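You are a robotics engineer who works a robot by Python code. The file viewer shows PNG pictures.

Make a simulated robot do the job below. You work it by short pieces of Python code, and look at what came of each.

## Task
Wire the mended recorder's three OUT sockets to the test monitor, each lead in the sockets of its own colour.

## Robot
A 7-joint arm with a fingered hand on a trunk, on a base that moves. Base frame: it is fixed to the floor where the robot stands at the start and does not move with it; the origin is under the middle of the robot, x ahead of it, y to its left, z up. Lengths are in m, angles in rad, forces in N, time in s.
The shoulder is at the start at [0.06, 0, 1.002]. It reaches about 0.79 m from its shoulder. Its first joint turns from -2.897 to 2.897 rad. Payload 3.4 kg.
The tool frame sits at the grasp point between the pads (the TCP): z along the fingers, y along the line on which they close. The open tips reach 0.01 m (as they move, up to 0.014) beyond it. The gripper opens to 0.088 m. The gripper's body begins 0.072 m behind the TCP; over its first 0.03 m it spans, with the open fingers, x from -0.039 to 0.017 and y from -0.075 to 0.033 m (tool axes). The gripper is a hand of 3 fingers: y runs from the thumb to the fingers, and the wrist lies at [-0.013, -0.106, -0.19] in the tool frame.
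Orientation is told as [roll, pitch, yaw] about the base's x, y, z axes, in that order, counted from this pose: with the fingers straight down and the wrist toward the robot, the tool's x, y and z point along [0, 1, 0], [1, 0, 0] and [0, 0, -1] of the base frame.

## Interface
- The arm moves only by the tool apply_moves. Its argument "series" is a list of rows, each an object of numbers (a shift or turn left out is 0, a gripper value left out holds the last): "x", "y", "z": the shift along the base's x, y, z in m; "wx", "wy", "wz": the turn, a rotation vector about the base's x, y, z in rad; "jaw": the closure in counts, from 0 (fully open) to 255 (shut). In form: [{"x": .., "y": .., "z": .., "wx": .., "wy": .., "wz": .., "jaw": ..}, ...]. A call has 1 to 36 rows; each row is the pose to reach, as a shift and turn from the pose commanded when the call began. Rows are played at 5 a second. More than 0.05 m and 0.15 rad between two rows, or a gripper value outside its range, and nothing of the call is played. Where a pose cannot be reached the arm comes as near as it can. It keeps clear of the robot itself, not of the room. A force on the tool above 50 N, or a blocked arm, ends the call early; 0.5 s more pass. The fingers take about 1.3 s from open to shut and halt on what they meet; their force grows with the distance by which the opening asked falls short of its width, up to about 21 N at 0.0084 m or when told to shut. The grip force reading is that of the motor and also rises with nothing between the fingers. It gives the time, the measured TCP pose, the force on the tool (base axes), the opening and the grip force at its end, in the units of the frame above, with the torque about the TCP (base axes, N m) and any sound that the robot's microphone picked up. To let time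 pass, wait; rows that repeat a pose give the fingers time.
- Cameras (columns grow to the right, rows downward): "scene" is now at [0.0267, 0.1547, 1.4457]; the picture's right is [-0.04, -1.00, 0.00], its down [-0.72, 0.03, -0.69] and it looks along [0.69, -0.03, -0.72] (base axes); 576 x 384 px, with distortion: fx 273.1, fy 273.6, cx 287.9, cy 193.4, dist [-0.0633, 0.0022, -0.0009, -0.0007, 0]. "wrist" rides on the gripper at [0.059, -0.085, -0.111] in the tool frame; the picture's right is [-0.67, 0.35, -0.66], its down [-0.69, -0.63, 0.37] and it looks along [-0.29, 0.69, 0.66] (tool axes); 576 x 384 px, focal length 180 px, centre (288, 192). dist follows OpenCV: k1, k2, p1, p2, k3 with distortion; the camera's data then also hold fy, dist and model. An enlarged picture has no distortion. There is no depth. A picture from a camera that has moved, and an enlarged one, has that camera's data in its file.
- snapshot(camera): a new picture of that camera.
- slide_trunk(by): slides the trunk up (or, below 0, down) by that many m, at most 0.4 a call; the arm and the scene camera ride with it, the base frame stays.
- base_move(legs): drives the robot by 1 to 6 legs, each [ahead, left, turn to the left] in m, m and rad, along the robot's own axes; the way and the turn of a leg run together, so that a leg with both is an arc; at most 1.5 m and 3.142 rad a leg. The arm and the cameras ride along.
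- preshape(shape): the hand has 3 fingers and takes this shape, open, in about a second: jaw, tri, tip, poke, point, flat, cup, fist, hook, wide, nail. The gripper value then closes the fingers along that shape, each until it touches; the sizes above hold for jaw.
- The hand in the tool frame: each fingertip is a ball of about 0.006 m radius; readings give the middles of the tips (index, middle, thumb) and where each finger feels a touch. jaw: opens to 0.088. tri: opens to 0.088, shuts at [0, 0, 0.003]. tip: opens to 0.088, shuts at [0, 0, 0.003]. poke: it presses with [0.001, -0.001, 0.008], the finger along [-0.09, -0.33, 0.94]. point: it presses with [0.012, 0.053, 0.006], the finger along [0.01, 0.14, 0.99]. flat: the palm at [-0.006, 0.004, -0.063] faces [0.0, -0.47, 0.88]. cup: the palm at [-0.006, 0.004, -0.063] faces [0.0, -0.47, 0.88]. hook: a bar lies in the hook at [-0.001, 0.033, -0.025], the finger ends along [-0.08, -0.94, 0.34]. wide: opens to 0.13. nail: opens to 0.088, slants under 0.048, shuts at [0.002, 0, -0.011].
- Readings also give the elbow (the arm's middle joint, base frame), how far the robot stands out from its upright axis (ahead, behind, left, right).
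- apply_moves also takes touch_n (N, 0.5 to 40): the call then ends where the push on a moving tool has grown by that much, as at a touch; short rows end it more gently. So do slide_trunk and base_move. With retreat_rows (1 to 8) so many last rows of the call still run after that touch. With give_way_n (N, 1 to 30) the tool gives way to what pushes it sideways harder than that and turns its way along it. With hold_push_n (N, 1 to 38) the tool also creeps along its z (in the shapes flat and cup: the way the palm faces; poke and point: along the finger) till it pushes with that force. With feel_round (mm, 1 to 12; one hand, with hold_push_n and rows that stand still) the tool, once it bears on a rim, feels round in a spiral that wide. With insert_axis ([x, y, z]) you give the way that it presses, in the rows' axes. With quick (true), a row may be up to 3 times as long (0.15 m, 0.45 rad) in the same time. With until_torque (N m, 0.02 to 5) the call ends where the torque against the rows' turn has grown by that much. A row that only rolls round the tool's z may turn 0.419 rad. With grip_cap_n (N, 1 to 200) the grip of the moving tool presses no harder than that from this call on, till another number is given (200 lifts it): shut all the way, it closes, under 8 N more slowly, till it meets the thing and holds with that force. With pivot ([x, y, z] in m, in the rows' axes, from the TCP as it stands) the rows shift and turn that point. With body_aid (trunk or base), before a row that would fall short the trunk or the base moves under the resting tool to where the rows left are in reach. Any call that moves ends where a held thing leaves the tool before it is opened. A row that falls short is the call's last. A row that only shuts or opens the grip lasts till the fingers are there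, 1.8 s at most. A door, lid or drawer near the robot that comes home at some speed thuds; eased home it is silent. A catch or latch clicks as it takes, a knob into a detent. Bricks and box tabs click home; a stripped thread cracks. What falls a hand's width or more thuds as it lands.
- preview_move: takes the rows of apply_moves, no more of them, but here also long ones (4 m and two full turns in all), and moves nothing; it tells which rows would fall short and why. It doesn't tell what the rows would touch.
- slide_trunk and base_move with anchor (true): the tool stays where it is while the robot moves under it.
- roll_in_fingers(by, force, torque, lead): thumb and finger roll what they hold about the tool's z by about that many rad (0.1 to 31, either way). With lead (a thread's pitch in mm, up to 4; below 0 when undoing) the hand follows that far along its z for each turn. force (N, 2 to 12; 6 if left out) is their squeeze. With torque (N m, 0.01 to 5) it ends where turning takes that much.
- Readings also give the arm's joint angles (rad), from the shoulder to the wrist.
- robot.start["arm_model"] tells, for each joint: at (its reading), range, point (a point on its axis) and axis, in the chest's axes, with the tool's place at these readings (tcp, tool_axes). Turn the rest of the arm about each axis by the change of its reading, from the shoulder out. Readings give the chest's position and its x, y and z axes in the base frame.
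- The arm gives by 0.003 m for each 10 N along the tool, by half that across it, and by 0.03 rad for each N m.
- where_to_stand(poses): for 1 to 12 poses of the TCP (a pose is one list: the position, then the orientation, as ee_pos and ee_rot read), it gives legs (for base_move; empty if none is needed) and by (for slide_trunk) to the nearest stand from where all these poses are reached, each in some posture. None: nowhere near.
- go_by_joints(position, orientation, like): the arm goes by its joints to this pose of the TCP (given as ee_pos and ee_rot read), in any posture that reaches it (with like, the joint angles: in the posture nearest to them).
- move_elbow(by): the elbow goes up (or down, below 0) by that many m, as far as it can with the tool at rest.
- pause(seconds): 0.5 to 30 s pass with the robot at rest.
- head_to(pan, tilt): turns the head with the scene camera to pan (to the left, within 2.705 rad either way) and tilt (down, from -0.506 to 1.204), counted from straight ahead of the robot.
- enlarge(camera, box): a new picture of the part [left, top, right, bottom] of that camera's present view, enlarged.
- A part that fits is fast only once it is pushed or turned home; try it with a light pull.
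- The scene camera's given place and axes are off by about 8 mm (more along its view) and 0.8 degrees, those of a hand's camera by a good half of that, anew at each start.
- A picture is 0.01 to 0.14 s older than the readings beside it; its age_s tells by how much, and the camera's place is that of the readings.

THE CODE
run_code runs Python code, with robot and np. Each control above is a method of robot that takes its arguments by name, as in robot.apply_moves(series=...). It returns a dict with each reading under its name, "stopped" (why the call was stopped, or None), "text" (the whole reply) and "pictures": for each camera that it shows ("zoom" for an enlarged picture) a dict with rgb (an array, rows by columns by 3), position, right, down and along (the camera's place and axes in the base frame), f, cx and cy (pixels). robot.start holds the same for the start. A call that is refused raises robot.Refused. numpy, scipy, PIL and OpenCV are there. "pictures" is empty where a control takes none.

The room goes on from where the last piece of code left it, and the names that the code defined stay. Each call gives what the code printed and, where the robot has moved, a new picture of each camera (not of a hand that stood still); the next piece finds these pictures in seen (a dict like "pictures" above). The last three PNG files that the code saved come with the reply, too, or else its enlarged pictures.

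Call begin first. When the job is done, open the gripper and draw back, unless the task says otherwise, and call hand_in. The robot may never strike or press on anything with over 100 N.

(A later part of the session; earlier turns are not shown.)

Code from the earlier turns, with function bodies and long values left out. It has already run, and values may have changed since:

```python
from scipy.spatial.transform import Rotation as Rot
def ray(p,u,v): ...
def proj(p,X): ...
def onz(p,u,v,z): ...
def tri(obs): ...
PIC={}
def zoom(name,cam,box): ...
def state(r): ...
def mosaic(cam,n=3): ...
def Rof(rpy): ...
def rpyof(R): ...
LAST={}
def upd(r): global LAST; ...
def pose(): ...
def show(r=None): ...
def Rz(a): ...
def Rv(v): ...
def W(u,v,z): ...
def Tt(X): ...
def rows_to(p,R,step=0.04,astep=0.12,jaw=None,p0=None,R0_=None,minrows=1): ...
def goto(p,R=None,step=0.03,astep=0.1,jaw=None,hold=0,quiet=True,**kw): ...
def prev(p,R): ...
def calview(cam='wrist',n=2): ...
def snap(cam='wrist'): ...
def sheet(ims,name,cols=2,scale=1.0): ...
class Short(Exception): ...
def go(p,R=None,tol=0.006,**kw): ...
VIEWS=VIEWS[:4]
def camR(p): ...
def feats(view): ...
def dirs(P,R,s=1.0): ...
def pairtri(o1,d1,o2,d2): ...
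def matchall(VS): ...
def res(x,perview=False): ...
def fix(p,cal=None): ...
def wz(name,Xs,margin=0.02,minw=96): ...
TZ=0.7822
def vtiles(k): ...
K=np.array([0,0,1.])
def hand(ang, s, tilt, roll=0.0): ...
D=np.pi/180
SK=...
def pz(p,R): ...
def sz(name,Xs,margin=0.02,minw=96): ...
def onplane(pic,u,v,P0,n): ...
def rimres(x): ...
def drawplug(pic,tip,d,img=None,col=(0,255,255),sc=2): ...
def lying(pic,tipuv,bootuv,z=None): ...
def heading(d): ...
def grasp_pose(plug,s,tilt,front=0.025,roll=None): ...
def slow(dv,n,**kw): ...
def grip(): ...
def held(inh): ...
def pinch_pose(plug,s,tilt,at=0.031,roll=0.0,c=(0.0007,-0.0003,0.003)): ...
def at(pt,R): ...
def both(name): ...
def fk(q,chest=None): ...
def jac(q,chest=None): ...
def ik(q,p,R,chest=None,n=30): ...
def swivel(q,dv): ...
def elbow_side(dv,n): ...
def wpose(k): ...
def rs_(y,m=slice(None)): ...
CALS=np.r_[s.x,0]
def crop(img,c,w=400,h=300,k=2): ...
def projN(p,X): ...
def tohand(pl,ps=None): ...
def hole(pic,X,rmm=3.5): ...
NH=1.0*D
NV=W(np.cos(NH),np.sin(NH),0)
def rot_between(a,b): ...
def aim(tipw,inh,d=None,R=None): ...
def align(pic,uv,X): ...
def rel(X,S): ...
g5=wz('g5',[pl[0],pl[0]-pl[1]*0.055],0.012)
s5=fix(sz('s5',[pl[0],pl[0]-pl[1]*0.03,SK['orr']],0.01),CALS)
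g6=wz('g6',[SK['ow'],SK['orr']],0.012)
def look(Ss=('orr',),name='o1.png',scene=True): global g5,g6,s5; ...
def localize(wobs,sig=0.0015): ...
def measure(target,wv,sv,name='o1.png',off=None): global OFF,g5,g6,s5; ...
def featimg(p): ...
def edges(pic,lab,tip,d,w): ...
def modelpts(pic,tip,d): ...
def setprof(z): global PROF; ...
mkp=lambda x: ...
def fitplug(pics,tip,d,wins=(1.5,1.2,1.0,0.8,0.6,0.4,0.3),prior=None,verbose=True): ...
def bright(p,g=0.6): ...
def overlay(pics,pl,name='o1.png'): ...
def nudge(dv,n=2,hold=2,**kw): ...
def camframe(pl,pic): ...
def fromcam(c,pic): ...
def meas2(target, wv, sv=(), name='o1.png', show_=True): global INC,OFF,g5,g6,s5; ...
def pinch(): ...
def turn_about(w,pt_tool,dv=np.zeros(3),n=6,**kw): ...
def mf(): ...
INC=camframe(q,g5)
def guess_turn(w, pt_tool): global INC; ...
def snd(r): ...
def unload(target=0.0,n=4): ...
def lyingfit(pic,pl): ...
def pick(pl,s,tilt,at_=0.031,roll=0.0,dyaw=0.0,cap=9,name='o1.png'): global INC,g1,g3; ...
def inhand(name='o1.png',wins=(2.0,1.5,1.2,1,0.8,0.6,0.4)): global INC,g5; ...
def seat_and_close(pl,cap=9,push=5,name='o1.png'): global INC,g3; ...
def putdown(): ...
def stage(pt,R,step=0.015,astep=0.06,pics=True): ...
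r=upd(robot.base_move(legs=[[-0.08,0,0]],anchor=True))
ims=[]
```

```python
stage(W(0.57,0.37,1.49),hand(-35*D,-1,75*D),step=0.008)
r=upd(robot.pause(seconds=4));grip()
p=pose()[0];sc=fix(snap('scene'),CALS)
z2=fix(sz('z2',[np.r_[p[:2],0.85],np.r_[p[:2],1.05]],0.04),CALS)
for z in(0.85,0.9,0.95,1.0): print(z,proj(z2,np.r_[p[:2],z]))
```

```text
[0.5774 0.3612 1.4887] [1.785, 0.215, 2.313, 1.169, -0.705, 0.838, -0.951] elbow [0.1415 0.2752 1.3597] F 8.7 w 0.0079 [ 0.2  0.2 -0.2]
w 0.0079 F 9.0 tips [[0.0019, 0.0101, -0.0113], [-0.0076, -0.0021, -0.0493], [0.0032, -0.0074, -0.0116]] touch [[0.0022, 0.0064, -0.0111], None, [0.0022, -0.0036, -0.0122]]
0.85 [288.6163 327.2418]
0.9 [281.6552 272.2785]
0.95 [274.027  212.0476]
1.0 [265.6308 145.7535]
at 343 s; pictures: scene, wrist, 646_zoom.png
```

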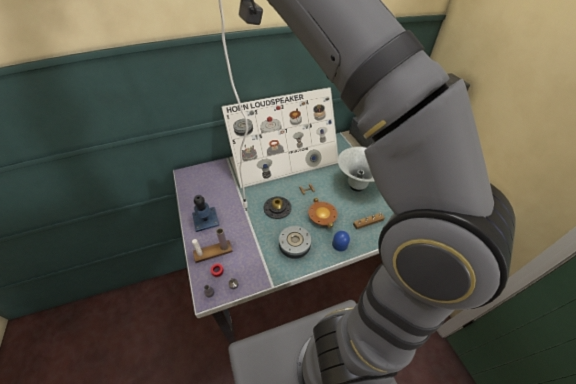

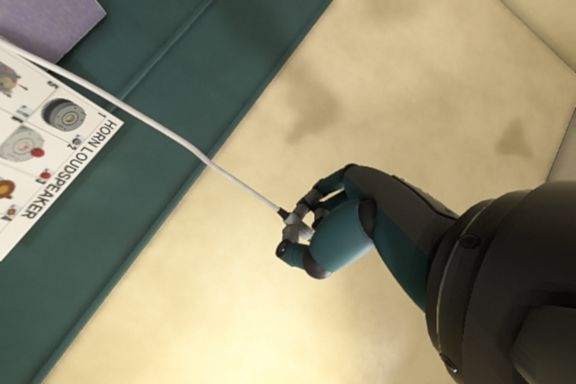

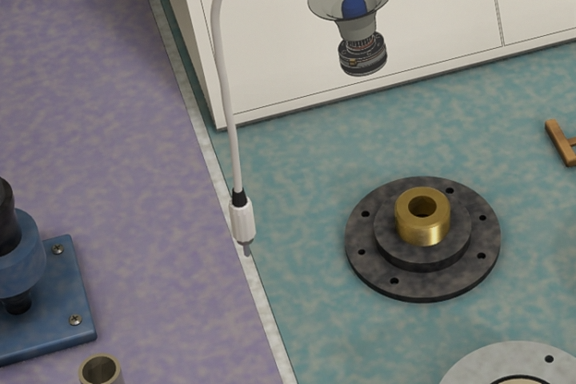

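```python
r=upd(robot.base_move(legs=[[-0.06,0,0]]));print(r['stopped'],Tt(r['chest position']))
r=upd(robot.pause(seconds=1.5))
r=upd(robot.base_move(legs=[[0,-0.25,0]]));print(r['stopped'],Tt(r['chest position']));grip();a=snap('scene')
r=upd(robot.pause(seconds=1.5))
r=upd(robot.base_move(legs=[[0,-0.255,0]]));print(r['stopped'],Tt(r['chest position']),r['robot x, y, heading'],r['stands out']);grip()
r=upd(robot.pause(seconds=3));print(Tt(pose()[0]))
sheet([a],'s.png',1)
```

```text
None [0.0044 0.3131 1.1027]
None [0.0052 0.0614 1.1025]
w 0.0079 F 8.5 tips [[0.0019, 0.0101, -0.0113], [-0.0076, -0.0021, -0.0493], [0.0016, -0.0086, -0.012]] touch [[0.0027, 0.0074, -0.0108], None, [0.0018, -0.0036, -0.0118]]
None [ 0.0044 -0.1928  1.102 ] [0.0725, -0.1783, 0.349] [0.524, 0.264, 0.272, 0.276]
w 0.0079 F 9.2 tips [[0.0019, 0.0101, -0.0113], [-0.0076, -0.0021, -0.0493], [0.0016, -0.0086, -0.012]] touch [[0.0024, 0.0073, -0.0112], None, [0.002, -0.0045, -0.0119]]
[ 0.5182 -0.1448  1.4885]
at 355 s; pictures: scene, wrist, s.png
```

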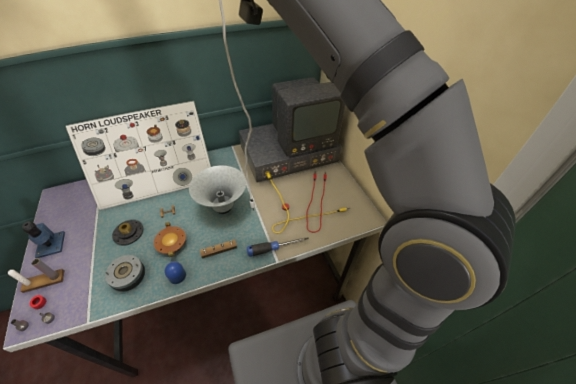

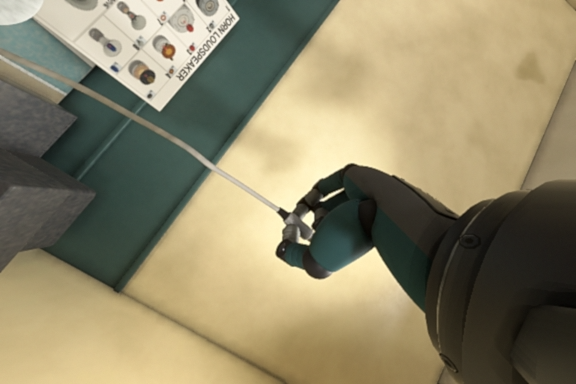

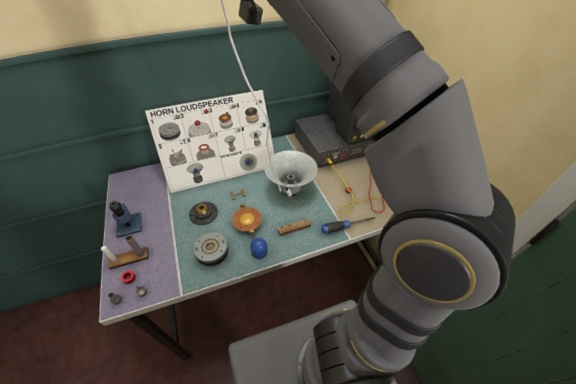

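```python
ims=[]
stage(W(0.50,-0.33,1.47),hand(-55*D,-1,75*D),step=0.01,pics=False)
r=upd(robot.base_move(legs=[[0.0,0,0.006],[0.12,0,0]],anchor=True));print(r['stopped'],Tt(r['chest position']),r['robot x, y, heading'],LAST['joint angles'],LAST['stands out'])
stage(W(0.57,-0.50,1.42),hand(-70*D,-1,75*D),step=0.01,pics=False);print(LAST['stands out'])
r=upd(robot.pause(seconds=3));grip()
```

```text
[ 0.5053 -0.3403  1.4708] [1.96, 0.379, 2.22, 1.271, -0.908, 0.826, -0.909] elbow [ 0.062  -0.2761  1.3546] F 9.0 w 0.0079 [-0.3 -0.1 -0.6]
None [ 0.0681 -0.192   1.1027] [0.1342, -0.1557, 0.362] [2.199, 0.579, 2.557, 1.464, -1.03, 0.934, -0.85] [0.457, 0.276, 0.272, 0.276]
[ 0.5719 -0.5126  1.4187] [1.756, 0.447, 1.709, 1.223, -1.033, 0.674, -0.888] elbow [ 0.1433 -0.3063  1.3375] F 8.4 w 0.0079 [0.9 0.7 0.9]
[0.536, 0.276, 0.272, 0.328]
w 0.0079 F 9.3 tips [[0.0019, 0.0101, -0.0113], [-0.0076, -0.0021, -0.0493], [0.0016, -0.0086, -0.012]] touch [[0.0025, 0.007, -0.0108], None, [0.0022, -0.0046, -0.0123]]
at 371 s; pictures: scene, wrist
```

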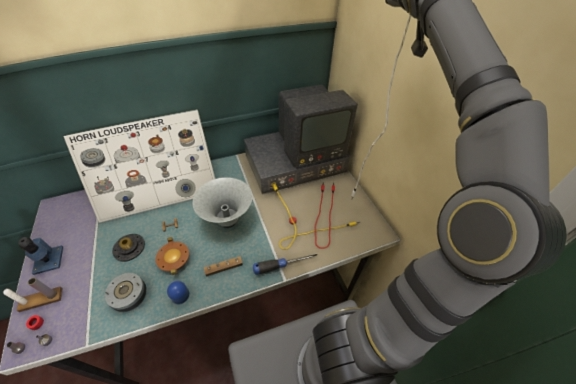

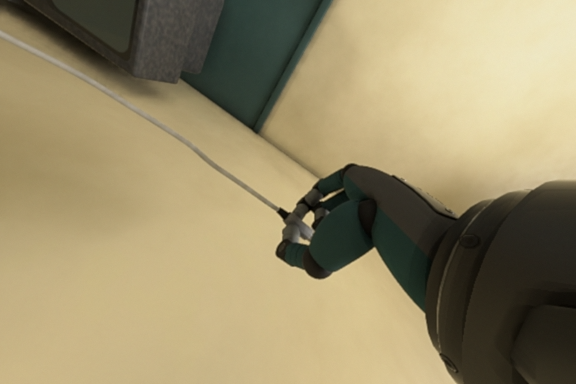

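```python
def tanview(name='t'):
    return fix(sz(name,[W(0.76,-0.22,0.9),W(0.42,-0.2,TZ),W(0.42,-0.58,TZ),W(0.75,-0.55,0.88)],0.0),CALS)
sc=fix(snap('scene'),CALS)
for z in(0.83,0.845,0.86): print(Tt(onz(sc,352.5,198,z)))
ims=[tanview()]
stage(W(0.575,-0.515,1.365),hand(-70*D,-1,75*D),step=0.006,pics=False);ims.append(tanview())
stage(W(0.575,-0.455,1.325),hand(-70*D,-1,75*D),step=0.006,pics=False);ims.append(tanview())
stage(W(0.57,-0.41,1.28),hand(-70*D,-1,72*D),step=0.006,pics=False);ims.append(tanview())
sheet(ims,'s.png')
```

```text
[ 0.5879 -0.5014  0.83  ]
[ 0.5773 -0.4923  0.845 ]
[ 0.5667 -0.4832  0.86  ]
[ 0.5786 -0.5271  1.3642] [1.868, 0.415, 1.665, 1.421, -1.086, 0.485, -0.745] elbow [ 0.1344 -0.3038  1.3398] F 9.4 w 0.0079 [-0.3  1.1  0.9]
[ 0.5764 -0.4661  1.3257] [2.307, 0.264, 2.051, 1.707, -1.251, 0.382, -0.36] elbow [ 0.1148 -0.252   1.3581] F 9.3 w 0.0078 [-0.2 -1.  -0.3]
[ 0.5737 -0.4194  1.2792] [2.321, 0.342, 2.194, 1.899, -1.548, 0.496, -0.017] elbow [ 0.1042 -0.2612  1.3518] F 8.9 w 0.0073 [ 0.9  0.2 -0.8]
at 381 s; pictures: scene, wrist, s.png
```

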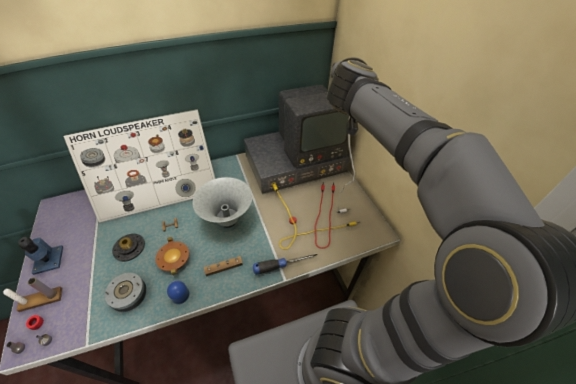

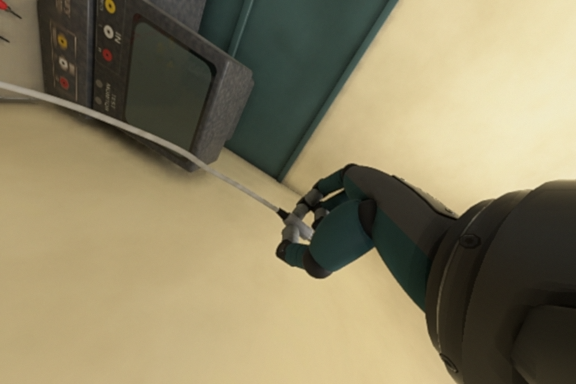

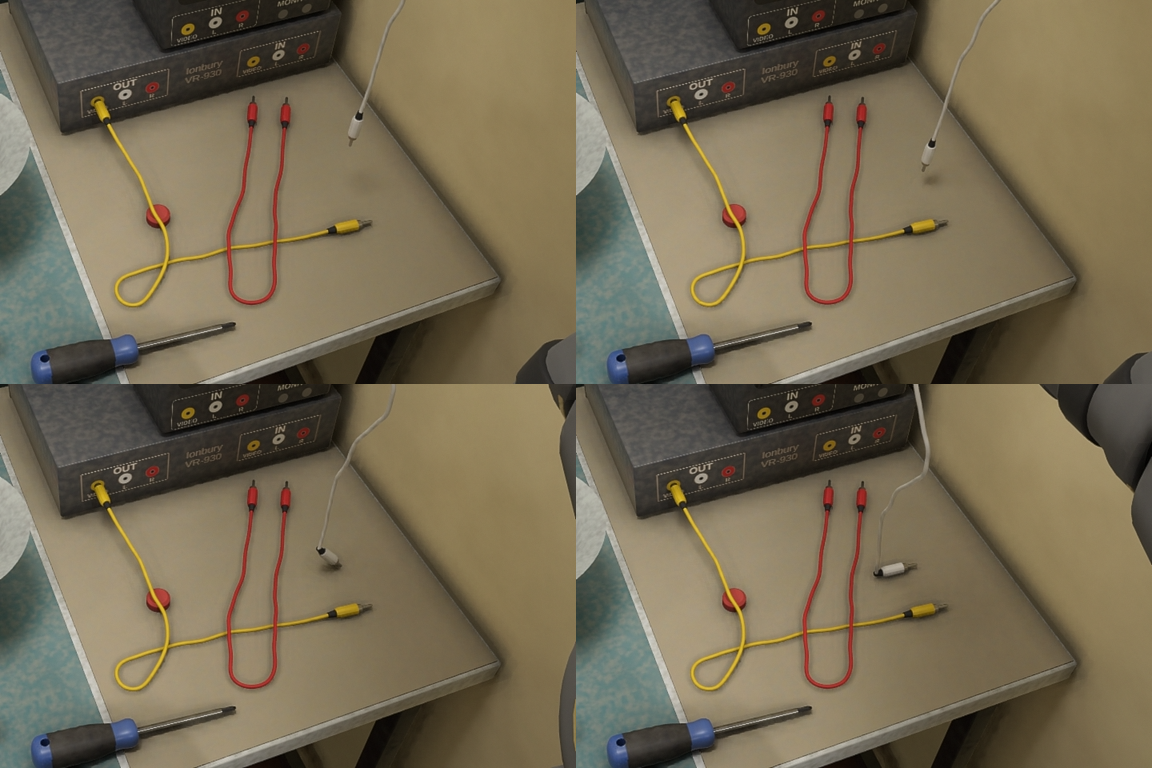

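```python
ims=[]
stage(W(0.54,-0.37,1.19),hand(-60*D,-1,50*D),step=0.008,pics=False);ims.append(tanview())
stage(W(0.52,-0.34,1.10),hand(-40*D,-1,28*D),step=0.008,pics=False);ims.append(tanview())
sheet(ims,'s.png')
```

```text
[ 0.5452 -0.3794  1.1863] [2.185, 0.637, 2.107, 2.063, -1.175, 0.545, -0.346] elbow [ 0.0739 -0.3229  1.3219] F 8.6 w 0.0077 [ 0.3  0.4 -0.5]
[ 0.5248 -0.3458  1.0905] [1.901, 1.066, 1.873, 2.021, -0.881, 0.813, -0.873] elbow [ 0.0899 -0.4139  1.2383] F 9.5 w 0.0077 [-0.  -0.3 -0.6]
at 388 s; pictures: scene, wrist, s.png
```

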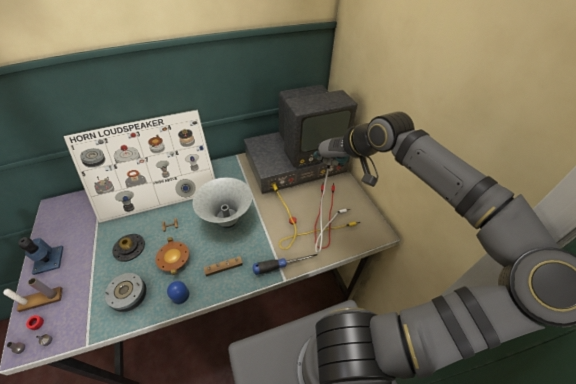

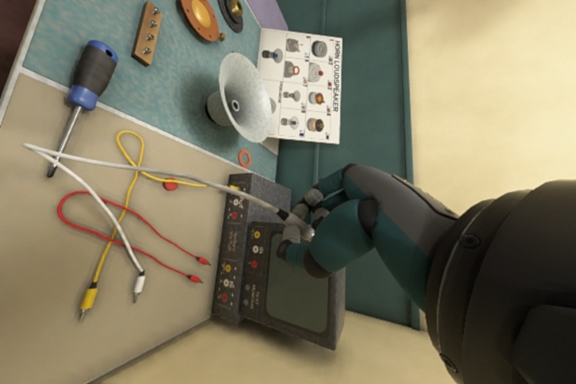

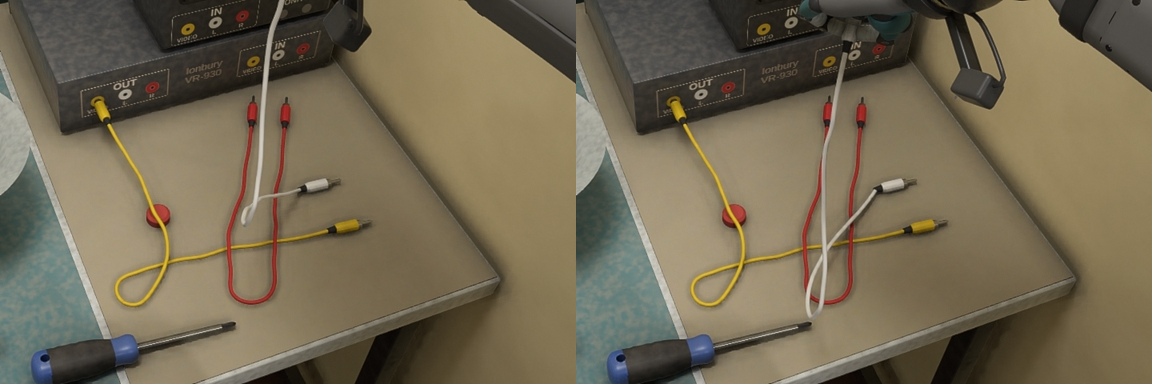

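```python
ims=[]
r=upd(robot.move_elbow(by=0.06));print(LAST['joint angles'],Tt(LAST['elbow']),LAST['stands out'])
stage(W(0.60,-0.33,1.02),hand(-20*D,-1,20*D),step=0.008,pics=False);ims.append(tanview())
r=upd(robot.slide_trunk(by=-0.10,anchor=True));print(r['stopped'],LAST['joint angles'])
stage(W(0.655,-0.325,0.93),hand(-5*D,-1,20*D),step=0.008,pics=False)
r=upd(robot.base_move(legs=[[0.06,0,0]],anchor=True));print(r['stopped'],Tt(r['chest position']),LAST['joint angles'],Tt(LAST['elbow']))
ims.append(tanview());pl=inhand('o1.png')
sheet(ims,'s.png')
```

```text
[1.995, 0.787, 1.794, 2.019, -0.466, 0.66, -1.161] [ 0.0896 -0.3705  1.2909] [0.479, 0.276, 0.272, 0.276]
[ 0.6062 -0.334   1.0095] [1.375, 1.091, 1.407, 1.539, -0.529, 0.93, -1.463] elbow [ 0.2084 -0.4179  1.2162] F 8.5 w 0.0076 [-0.2  0.2 -0.1]
None [1.344, 0.965, 1.518, 1.356, -0.445, 1.147, -1.408]
[ 0.6613 -0.3262  0.9195] [1.014, 1.236, 1.368, 1.002, -0.518, 1.272, -1.731] elbow [ 0.2881 -0.3852  1.0856] F 8.8 w 0.0076 [0.1 0.5 0.1]
None [ 0.1292 -0.1922  1.0035] [1.3, 1.171, 1.447, 1.386, -0.504, 1.176, -1.691] [ 0.2854 -0.417   1.1012]
tip [ 0.6844 -0.326   0.9481] yaw -0.9 pitch 28.0 good 106 of 164
in hand (array([-0.0304,  0.0035, -0.0183]), array([-0.9881,  0.0628, -0.1404]))
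at 400 s; pictures: scene, wrist, o1.png, s.png
```

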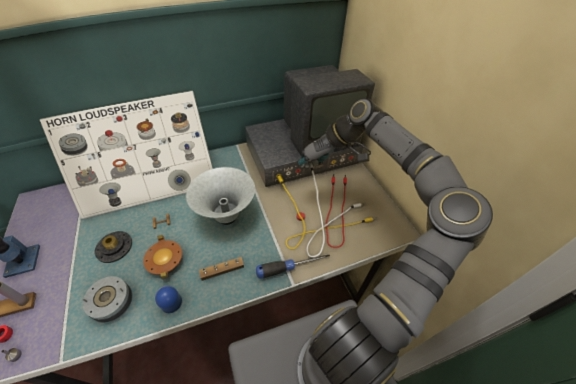

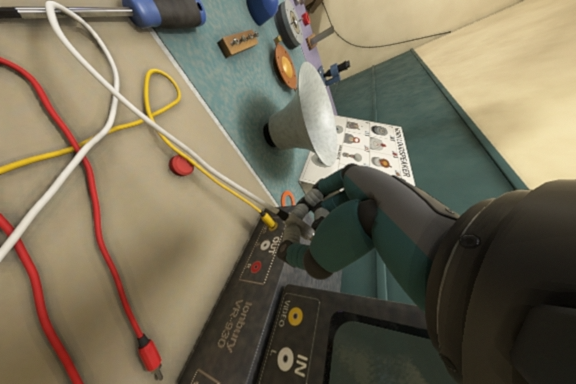

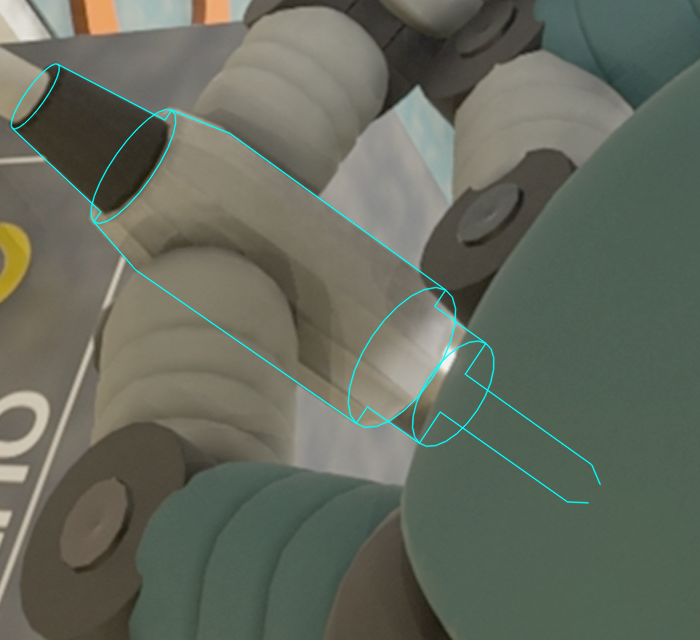

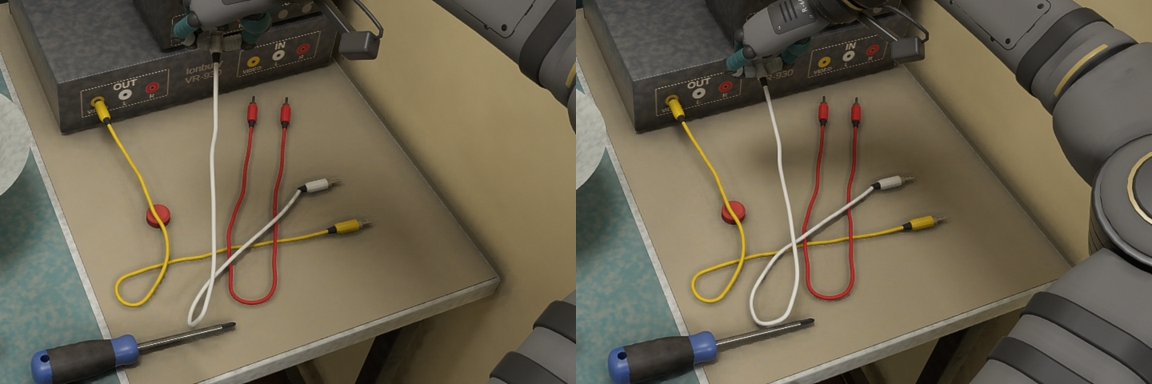

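```python
r=upd(robot.move_elbow(by=0.07));print(LAST['joint angles'],Tt(LAST['elbow']))
PC=pinch()
stage(W(0.675,-0.335,TZ+0.03),hand(0,-1,8*D),step=0.008,pics=False)
def track(name=None,wins=(2.0,1.5,1.2,1,0.8,0.6,0.4)):
    return inhand(name,wins)
r=slow(-K*0.026,26,touch_n=2.5);print(Tt(pose()[0]+pose()[1]@pinch())[2]-TZ,r['stopped'],r.get('touch'));grip()
pl=track('o1.png',wins=(3,2.5,2,1.5,1.2,1,0.6,0.4))
```

```text
[1.121, 0.803, 0.92, 1.382, 0.124, 1.114, -2.056] [ 0.3033 -0.3617  1.171 ]
[ 0.6784 -0.3366  0.8016] [0.833, 1.183, 0.728, 0.972, -0.031, 1.293, -2.039] elbow [ 0.375  -0.3634  1.0781] F 9.1 w 0.0075 [ 0.1 -0.8 -0.6]
0.007562490528615684 stopped in row 26: the force on the tool changed by as much as was asked; the commanded pose now lies on the row's line, as far along as the tool got [[0.0031, 0.007, -0.0108], None, [0.0032, -0.0039, -0.012]]
w 0.0081 F 8.9 tips [[0.0025, 0.0104, -0.0115], [-0.0076, -0.0021, -0.0493], [0.0022, -0.0082, -0.0123]] touch [[0.0031, 0.007, -0.0108], None, [0.0032, -0.0039, -0.012]]
tip [ 0.7043 -0.3408  0.7987] yaw -4.7 pitch 12.2 good 92 of 164
in hand (array([-0.0281, -0.0043, -0.0167]), array([-0.9941, -0.079 , -0.0749]))
at 411 s; pictures: scene, wrist, o1.png
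```

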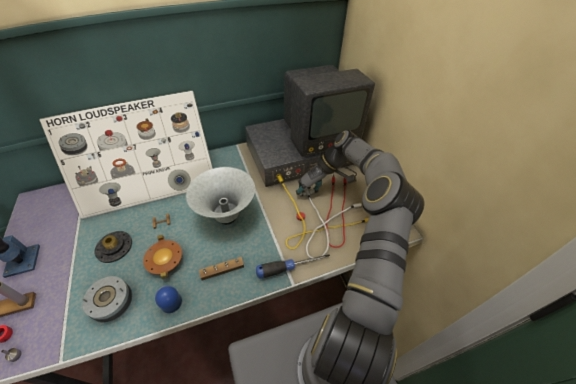

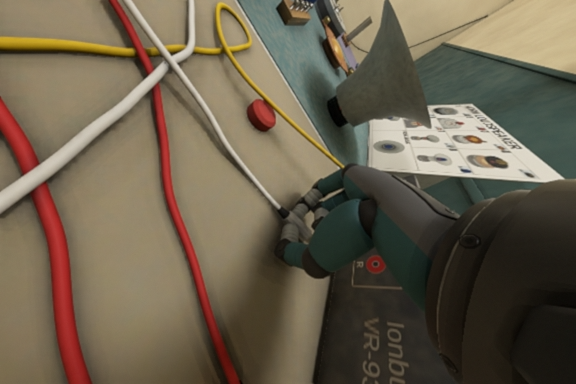

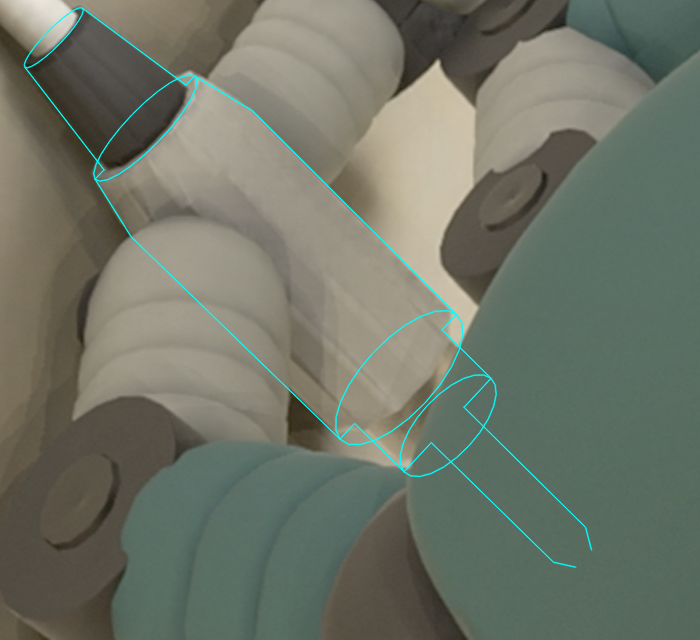

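```python
Ts=[(v['pose'],fix(v['tiles'][0])) for v in VIEWS]+[(PIC[k]['pose'],PIC[k]) for k in('a1','a3','b1','c1','v1','g1','g3','g4','h2')]
PTC=np.mean([R.T@(q['position']-p) for (p,R),q in Ts],0);RTC=Rot.from_matrix([R.T@camR(q) for (p,R),q in Ts]).mean().as_matrix()
print(PTC,np.std([R.T@(q['position']-p) for (p,R),q in Ts],0))
def toolof(pic):
    R=camR(pic)@RTC.T;return pic['position']-R@PTC,R
def pinchprior(pic,sig=0.0004):
    p,R=toolof(pic);t=LAST.get('touch');c=pinch()
    c=p+R@c
    def f(tip,d):
        e=c-tip;e=e-d*(e@d);return np.array([e@np.cross(d,np.cross(c-pic['position'],d))/np.linalg.norm(np.cross(c-pic['position'],d))/sig])
    return f
def inhand(name='o1.png',wins=(2.0,1.5,1.2,1,0.8,0.6,0.4),rot=0.0):
    global INC,g5,INH
    w=fix(snap());pl=fromcam(INC,w);p,R=toolof(w)
    if rot:
        c=p+R@pinch();Rr=Rv(R[:,1]*rot);pl=(c+Rr@(pl[0]-c),Rr@pl[1])
    g5=wz('g5',[pl[0],pl[0]-pl[1]*0.055],0.012)
    pl=fitplug([g5],*pl,wins=wins,prior=pinchprior(g5));INC=camframe(pl,g5);INH=tohand(pl,toolof(g5))
    e=pinch()-INH[0];print('in hand',INH,'tilt',round(np.degrees(np.arcsin(INH[1][2])),1),'pinch at',round(-e@INH[1],4),'off axis',(e-INH[1]*(e@INH[1])))
    if name: overlay([g5],pl,name)
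    return pl
pl=inhand(None,rot=4*D)
for k in range(2):
    r=turn_about(-pose()[1][:,1]*11*D,pinch(),n=8);print(mf(),r['stopped']);grip()
    pl=inhand(f'o{k+1}.png',rot=9*D)
```

```text
[ 0.0665 -0.0875 -0.1154] [0.001  0.001  0.0008]
tip [ 0.7052 -0.3384  0.796 ] yaw -2.7 pitch 9.8 good 95 of 165
in hand (array([-0.0304, -0.0012, -0.0151]), array([-0.9984, -0.0443, -0.035 ])) tilt -2.0 pinch at 0.033 off axis [-0.0001  0.0009  0.0021]
(array([-0.4,  0.2,  1.6]), array([-0.03,  0.  ,  0.  ])) None
w 0.0081 F 9.5 tips [[0.0025, 0.0104, -0.0115], [-0.0076, -0.0021, -0.0493], [0.0022, -0.0082, -0.0123]] touch [[0.003, 0.0071, -0.0105], None, [0.0026, -0.0034, -0.0115]]
tip [ 0.705  -0.3376  0.7978] yaw -3.2 pitch 15.0 good 101 of 165
in hand (array([-0.031 , -0.0005, -0.0105]), array([-0.9963, -0.0532,  0.0676])) tilt 3.9 pinch at 0.0334 off axis [ 0.0001 -0.0001  0.0009]
(array([ 0.1, -0.3,  3.2]), array([0.02, 0.07, 0.01])) None
w 0.0082 F 8.8 tips [[0.0025, 0.0104, -0.0115], [-0.0076, -0.0021, -0.0493], [0.0027, -0.0073, -0.012]] touch [[0.0028, 0.0071, -0.0102], None, [0.0021, -0.0039, -0.0116]]
tip [ 0.705  -0.335   0.7987] yaw -1.4 pitch 16.2 good 110 of 165
in hand (array([-0.031 ,  0.0009, -0.0045]), array([-0.971 , -0.0223,  0.238 ])) tilt 13.8 pinch at 0.0344 off axis [ 0.0002 -0.0001  0.0009]
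at 415 s; pictures: scene, wrist, o1.png, o2.png
```

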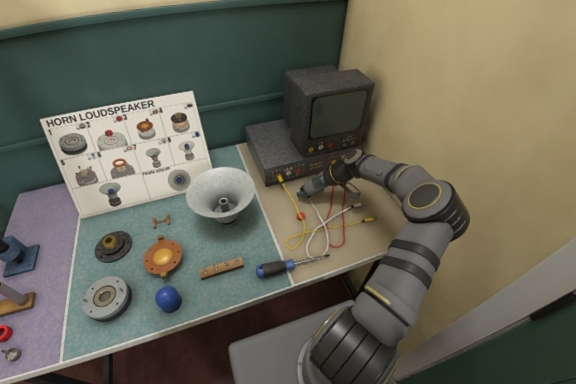

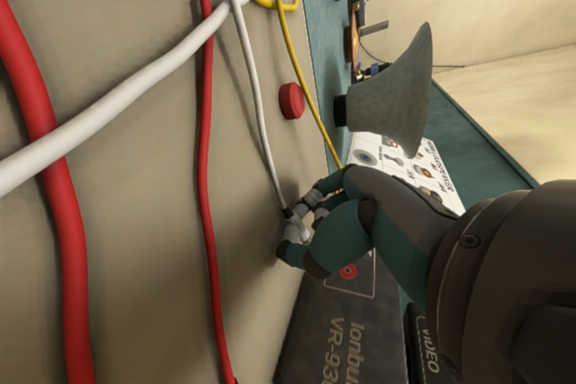

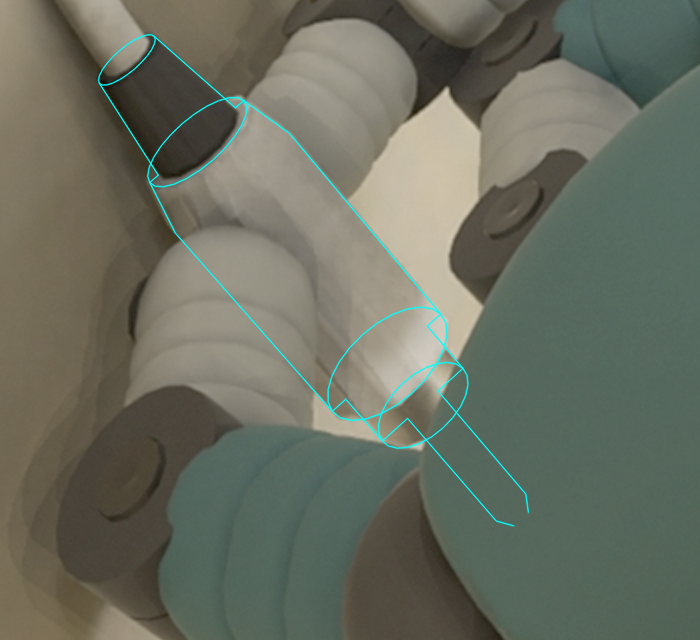

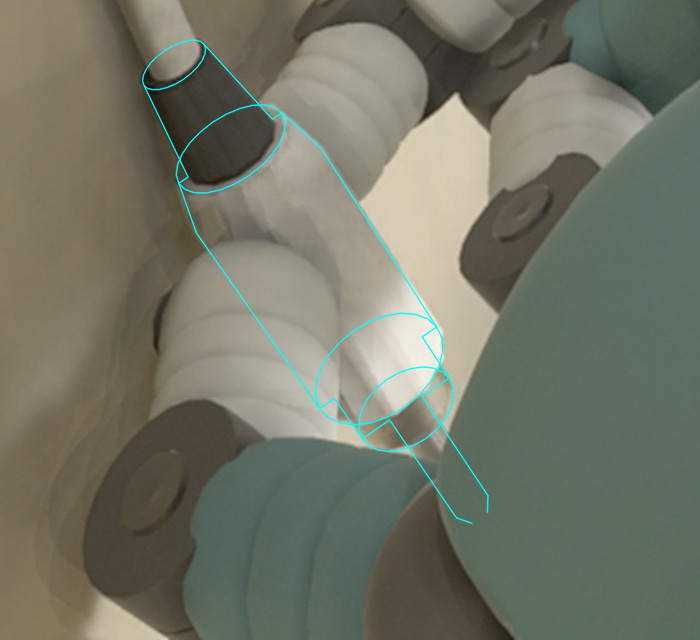

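```python
r=turn_about(-pose()[1][:,1]*7*D,pinch(),n=8,touch_n=5);print(mf(),r['stopped']);grip()
r=slow(K*0.03,6);pl=inhand('o1.png',rot=5*D)
def insert_pose(target,gap,roll,off=None):
    tilt=np.arcsin(INH[1][2]);S=SK[target]+(0 if off is None else off)
    return aim(S-NV*gap,INH,R=hand(NH,-1,tilt,roll))
p,R=insert_pose('ow',0.045,15*D);pz(p,R)
go(p,R,step=0.008,astep=0.05,hold=2);print(LAST['joint angles'],Tt(LAST['elbow']),LAST['stands out'])
pl=inhand('o2.png')
```

```text
(array([-0.3, -0.1,  0.8]), array([-0.02, -0.  , -0.01])) None
w 0.008 F 9.0 tips [[0.0025, 0.0104, -0.0115], [-0.0076, -0.0021, -0.0493], [0.0027, -0.0073, -0.012]] touch [[0.0026, 0.007, -0.011], None, [0.0025, -0.0039, -0.0121]]
tip [ 0.7025 -0.3375  0.835 ] yaw -2.4 pitch 28.0 good 104 of 165
in hand (array([-0.0311,  0.0004, -0.0075]), array([-0.9877, -0.0356,  0.1525])) tilt 8.8 pinch at 0.034 off axis [ 0.0002 -0.0006  0.0009]
wrist [ 0.6592 -0.4443  0.9696] cam [ 0.5987 -0.4041  0.8885]
every row is in reach
fingertips at the last pose, as now bent (base frame): [[0.722, -0.035, 0.827], [0.734, -0.054, 0.861], [0.729, -0.052, 0.823]]
[0.897, 1.262, 0.848, 0.998, 0.073, 1.381, -2.1] [ 0.3712 -0.375   1.0608] [0.582, 0.28, 0.272, 0.312]
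tip [ 0.6974 -0.2929  0.827 ] yaw 0.7 pitch 2.3 good 107 of 165
in hand (array([-0.0314,  0.0004, -0.0085]), array([-0.9927, -0.0364,  0.1152])) tilt 6.6 pinch at 0.0341 off axis [ 0.0001 -0.0007  0.0007]
at 422 s; pictures: scene, wrist, o1.png, o2.png
```

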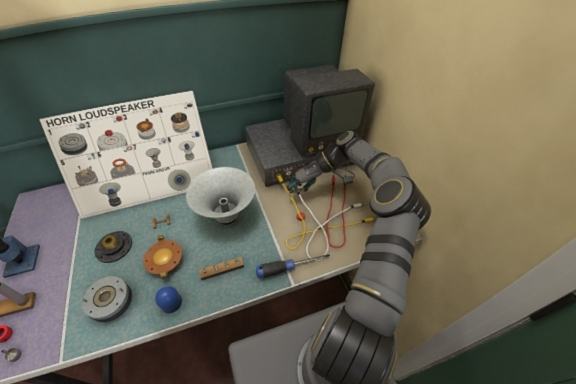

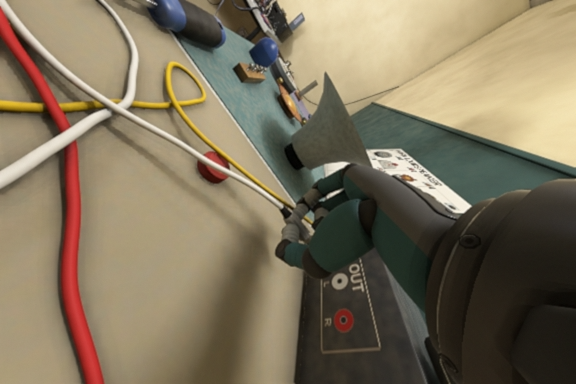

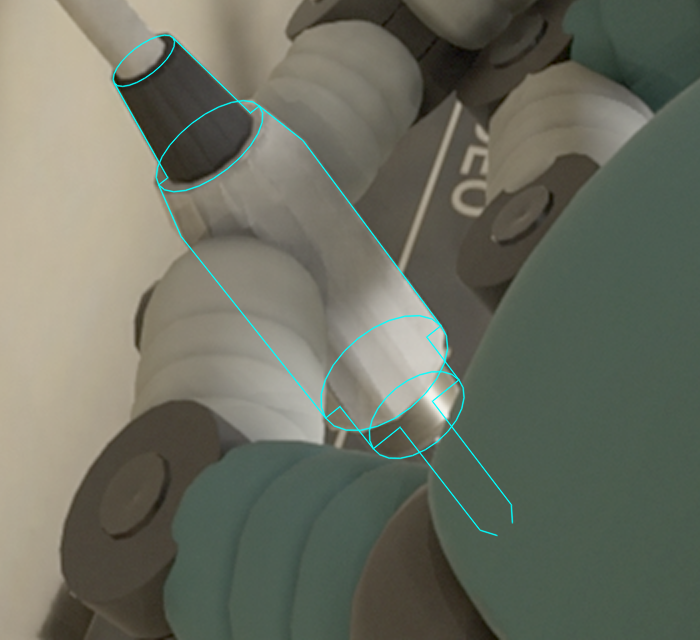

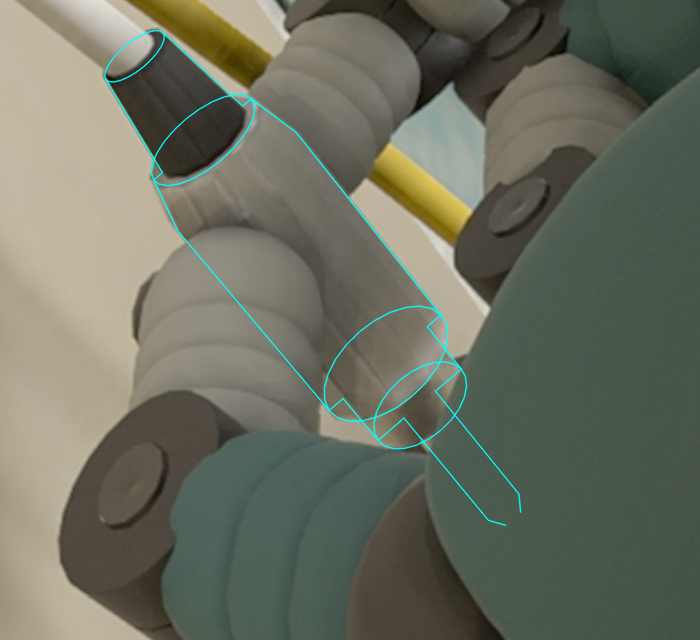

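```python
def meas3(target,wv,sv=(),name='o1.png',show_=True,rot=0.0,wins=(1.5,1.2,1.0,0.8,0.6,0.4,0.3)):
    global g5,s5,g6,OFF,INC,INH,PL,TP
    wobs=[]
    for k in wv:
        g6=wz('g6',[SK[k]],0.012);Y,c,uv=hole(g6,SK[k]+OFF)
        if c>0.72: wobs.append((g6,uv,SK[k]))
        else: print(k,'poor',c)
    if wobs: OFF,f=localize(wobs,sig=0.001)
    w=fix(snap());pl=fromcam(INC,w);p,R=toolof(w)
    if rot:
        c=p+R@pinch();Rr=Rv(R[:,1]*rot);pl=(c+Rr@(pl[0]-c),Rr@pl[1])
    g5=wz('g5',[pl[0],pl[0]-pl[1]*0.055],0.012);pics=[g5]
    if sv:
        s5=fix(sz('s5',[pl[0],pl[0]-pl[1]*0.03]+[SK[k] for k in sv],0.01),CALS)
        hs=[(hole(s5,SK[k]+K*0.002),k) for k in sv];(Y,c,uv),k=max(hs,key=lambda h:h[0][1])
        if c>0.72: s5=align(s5,uv,SK[k]+OFF);pics.append(s5)
        else: print('scene poor',c)
    pl=fitplug(pics,*pl,wins=wins,prior=pinchprior(g5,0.0008));INC=camframe(pl,g5);TP=toolof(g5);INH=tohand(pl,TP);PL=pl
    if show_: overlay(pics,pl,name)
    print('off',rel(OFF,0*OFF),len(wobs),'TIP rel',rel(pl[0],SK[target]+OFF),'tilt',round(np.degrees(np.arcsin(INH[1][2])),1),'ahead u',round(LAST['stands out'][0]+Tt(np.r_[LAST['robot x, y, heading'][:2],0])[0],3));return pl
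OFF=np.zeros(3)
R=hand(NH,-1,15*D,15*D);d=R@INH[1];print(np.degrees(np.arcsin(d[2])),heading(d)/D)
p=SK['ow']-d*0.02-R@INH[0]
go(p,R,step=0.005,astep=0.04,hold=2,touch_n=3)
pl=meas3('ow',['ow','orr'],['orr','ow']);sheet([bright(s5)],'s.png',1,2)
```

```text
7.5405138297183045 -3.216005995682558
ow poor 0.42
scene poor 0.72
tip [ 0.7217 -0.2925  0.8241] yaw -3.2 pitch 6.9 good 109 of 165
off [ 0.2 -0.1  0.5] 1 TIP rel [-22.    0.5  -2.4] tilt 7.3 ahead u 0.721
at 424 s; pictures: scene, wrist, o1.png, s.png
```

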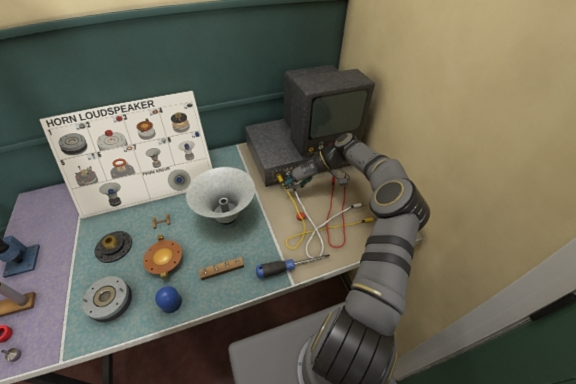

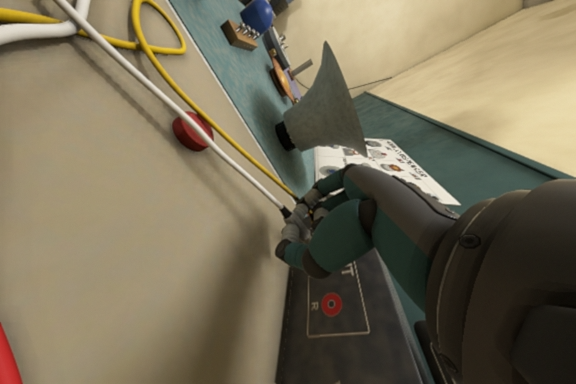

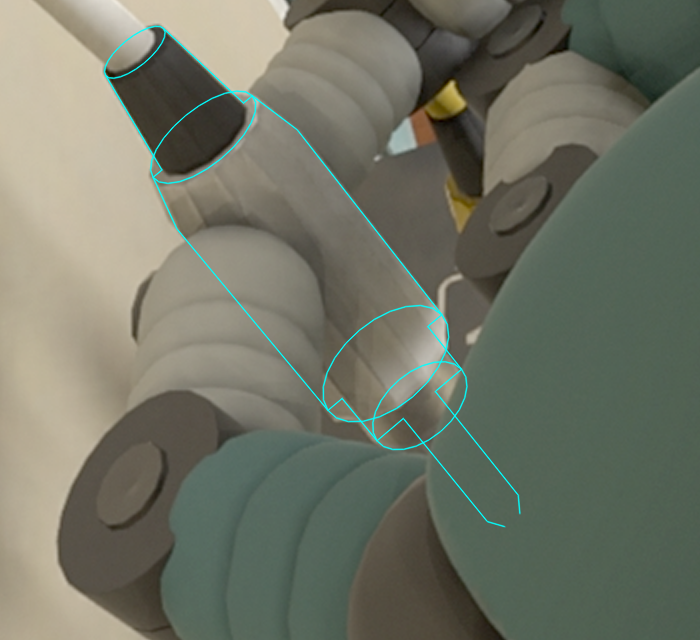

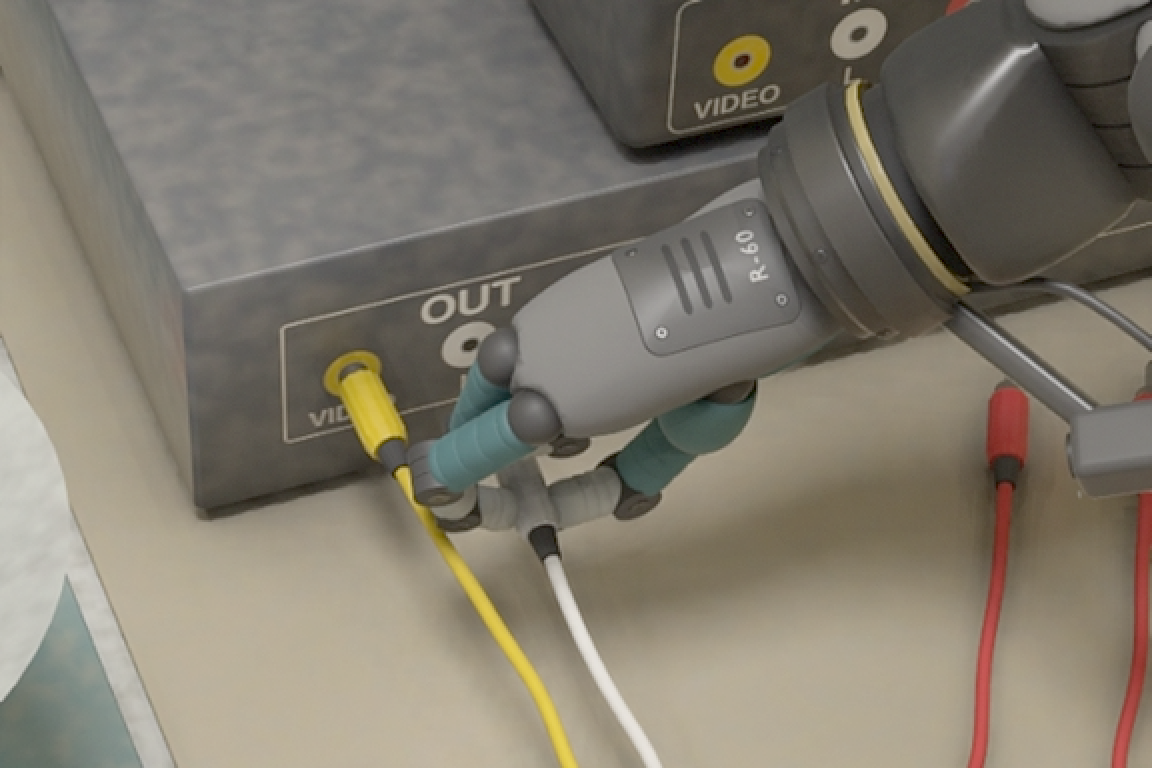

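```python
def correct(target,gap,w=np.zeros(3),n=3,**kw):
    # shift the pin tip onto the socket axis; turn by w about the tip
    e=SK[target]+OFF-NV*gap-PL[0]
    return turn_about(w,INH[0],dv=e,n=max(n,int(np.linalg.norm(e)/0.003)),**kw)
r=correct('ow',0.003,-pose()[1][:,1]*1.5*D,touch_n=3);print(r['stopped'],mf())
pl=meas3('ow',['orr'],['my'])
e=rel(PL[0],SK['ow']+OFF)
if np.hypot(e[1],e[2])>0.5:
    r=correct('ow',0.0025);pl=meas3('ow',['orr'],['my'])
```

```text
None (array([ 0.2, -0.1, -0.1]), array([ 0.  ,  0.01, -0.01]))
tip [ 0.7407 -0.2927  0.826 ] yaw -3.6 pitch 8.1 good 202 of 324
off [-0.   0.2  0.3] 1 TIP rel [-2.8 -0.2 -0.2] tilt 7.4 ahead u 0.737
at 425 s; pictures: scene, wrist, o1.png
```

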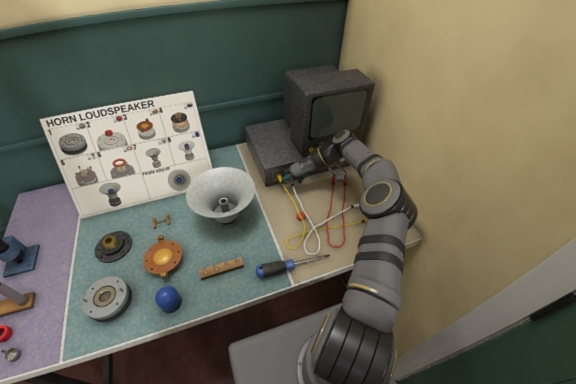

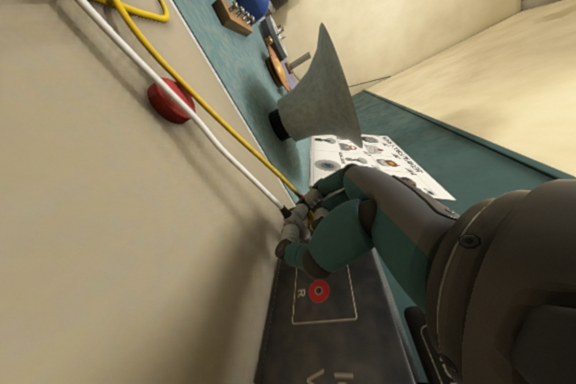

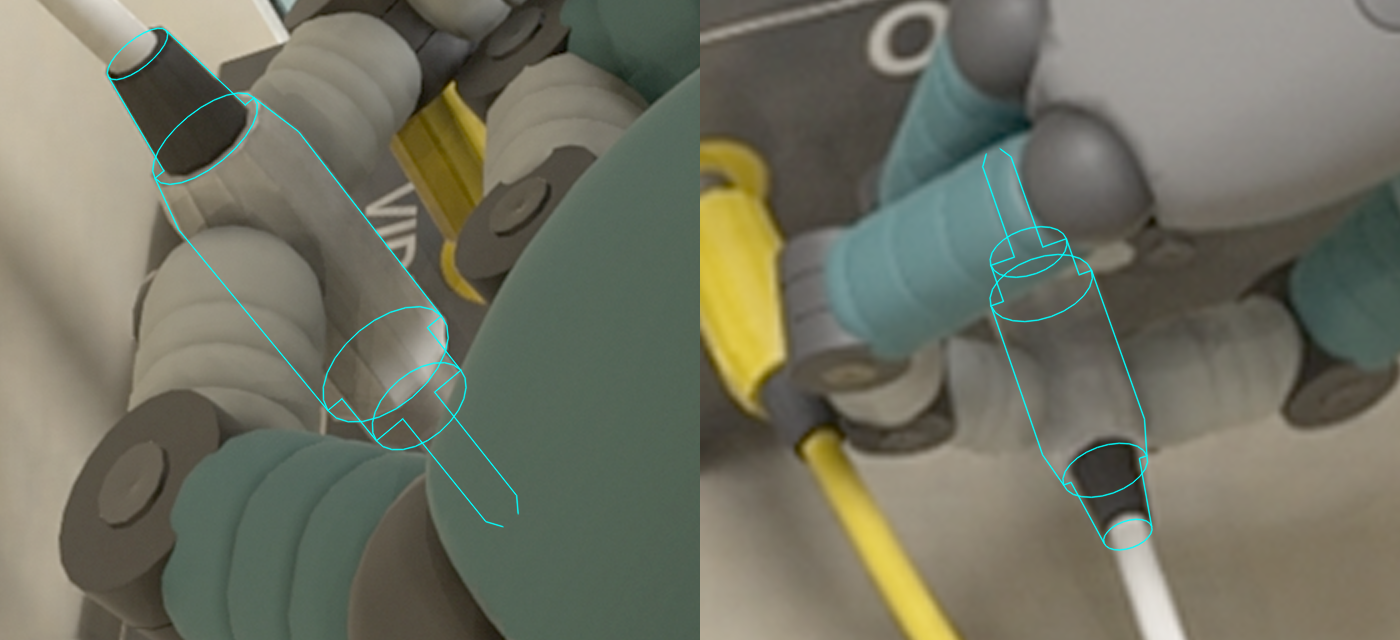

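```python
r=slow(NV*0.0075,15,touch_n=2.5);print(r['stopped'],Tt(r['force']),r.get('touch'));r=upd(robot.pause(seconds=0.6));print(mf())
pl=meas3('ow',['orr'],['my'])
```

```text
stopped in row 9: the force on the tool changed by as much as was asked; the commanded pose now lies on the row's line, as far along as the tool got [ 0.0829 -0.3509  0.    ] [[0.0026, 0.0076, -0.01], None, [0.0031, -0.0042, -0.0129]]
(array([-0.5, -0.1, -0.1]), array([-0.02, -0.02, -0.03]))
tip [ 0.7436 -0.293   0.8265] yaw -3.6 pitch 8.1 good 219 of 324
off [ 0.3 -0.2  0.6] 1 TIP rel [-0.3 -0.2 -0.1] tilt 7.4 ahead u 0.739
at 428 s; pictures: scene, wrist, o1.png
```

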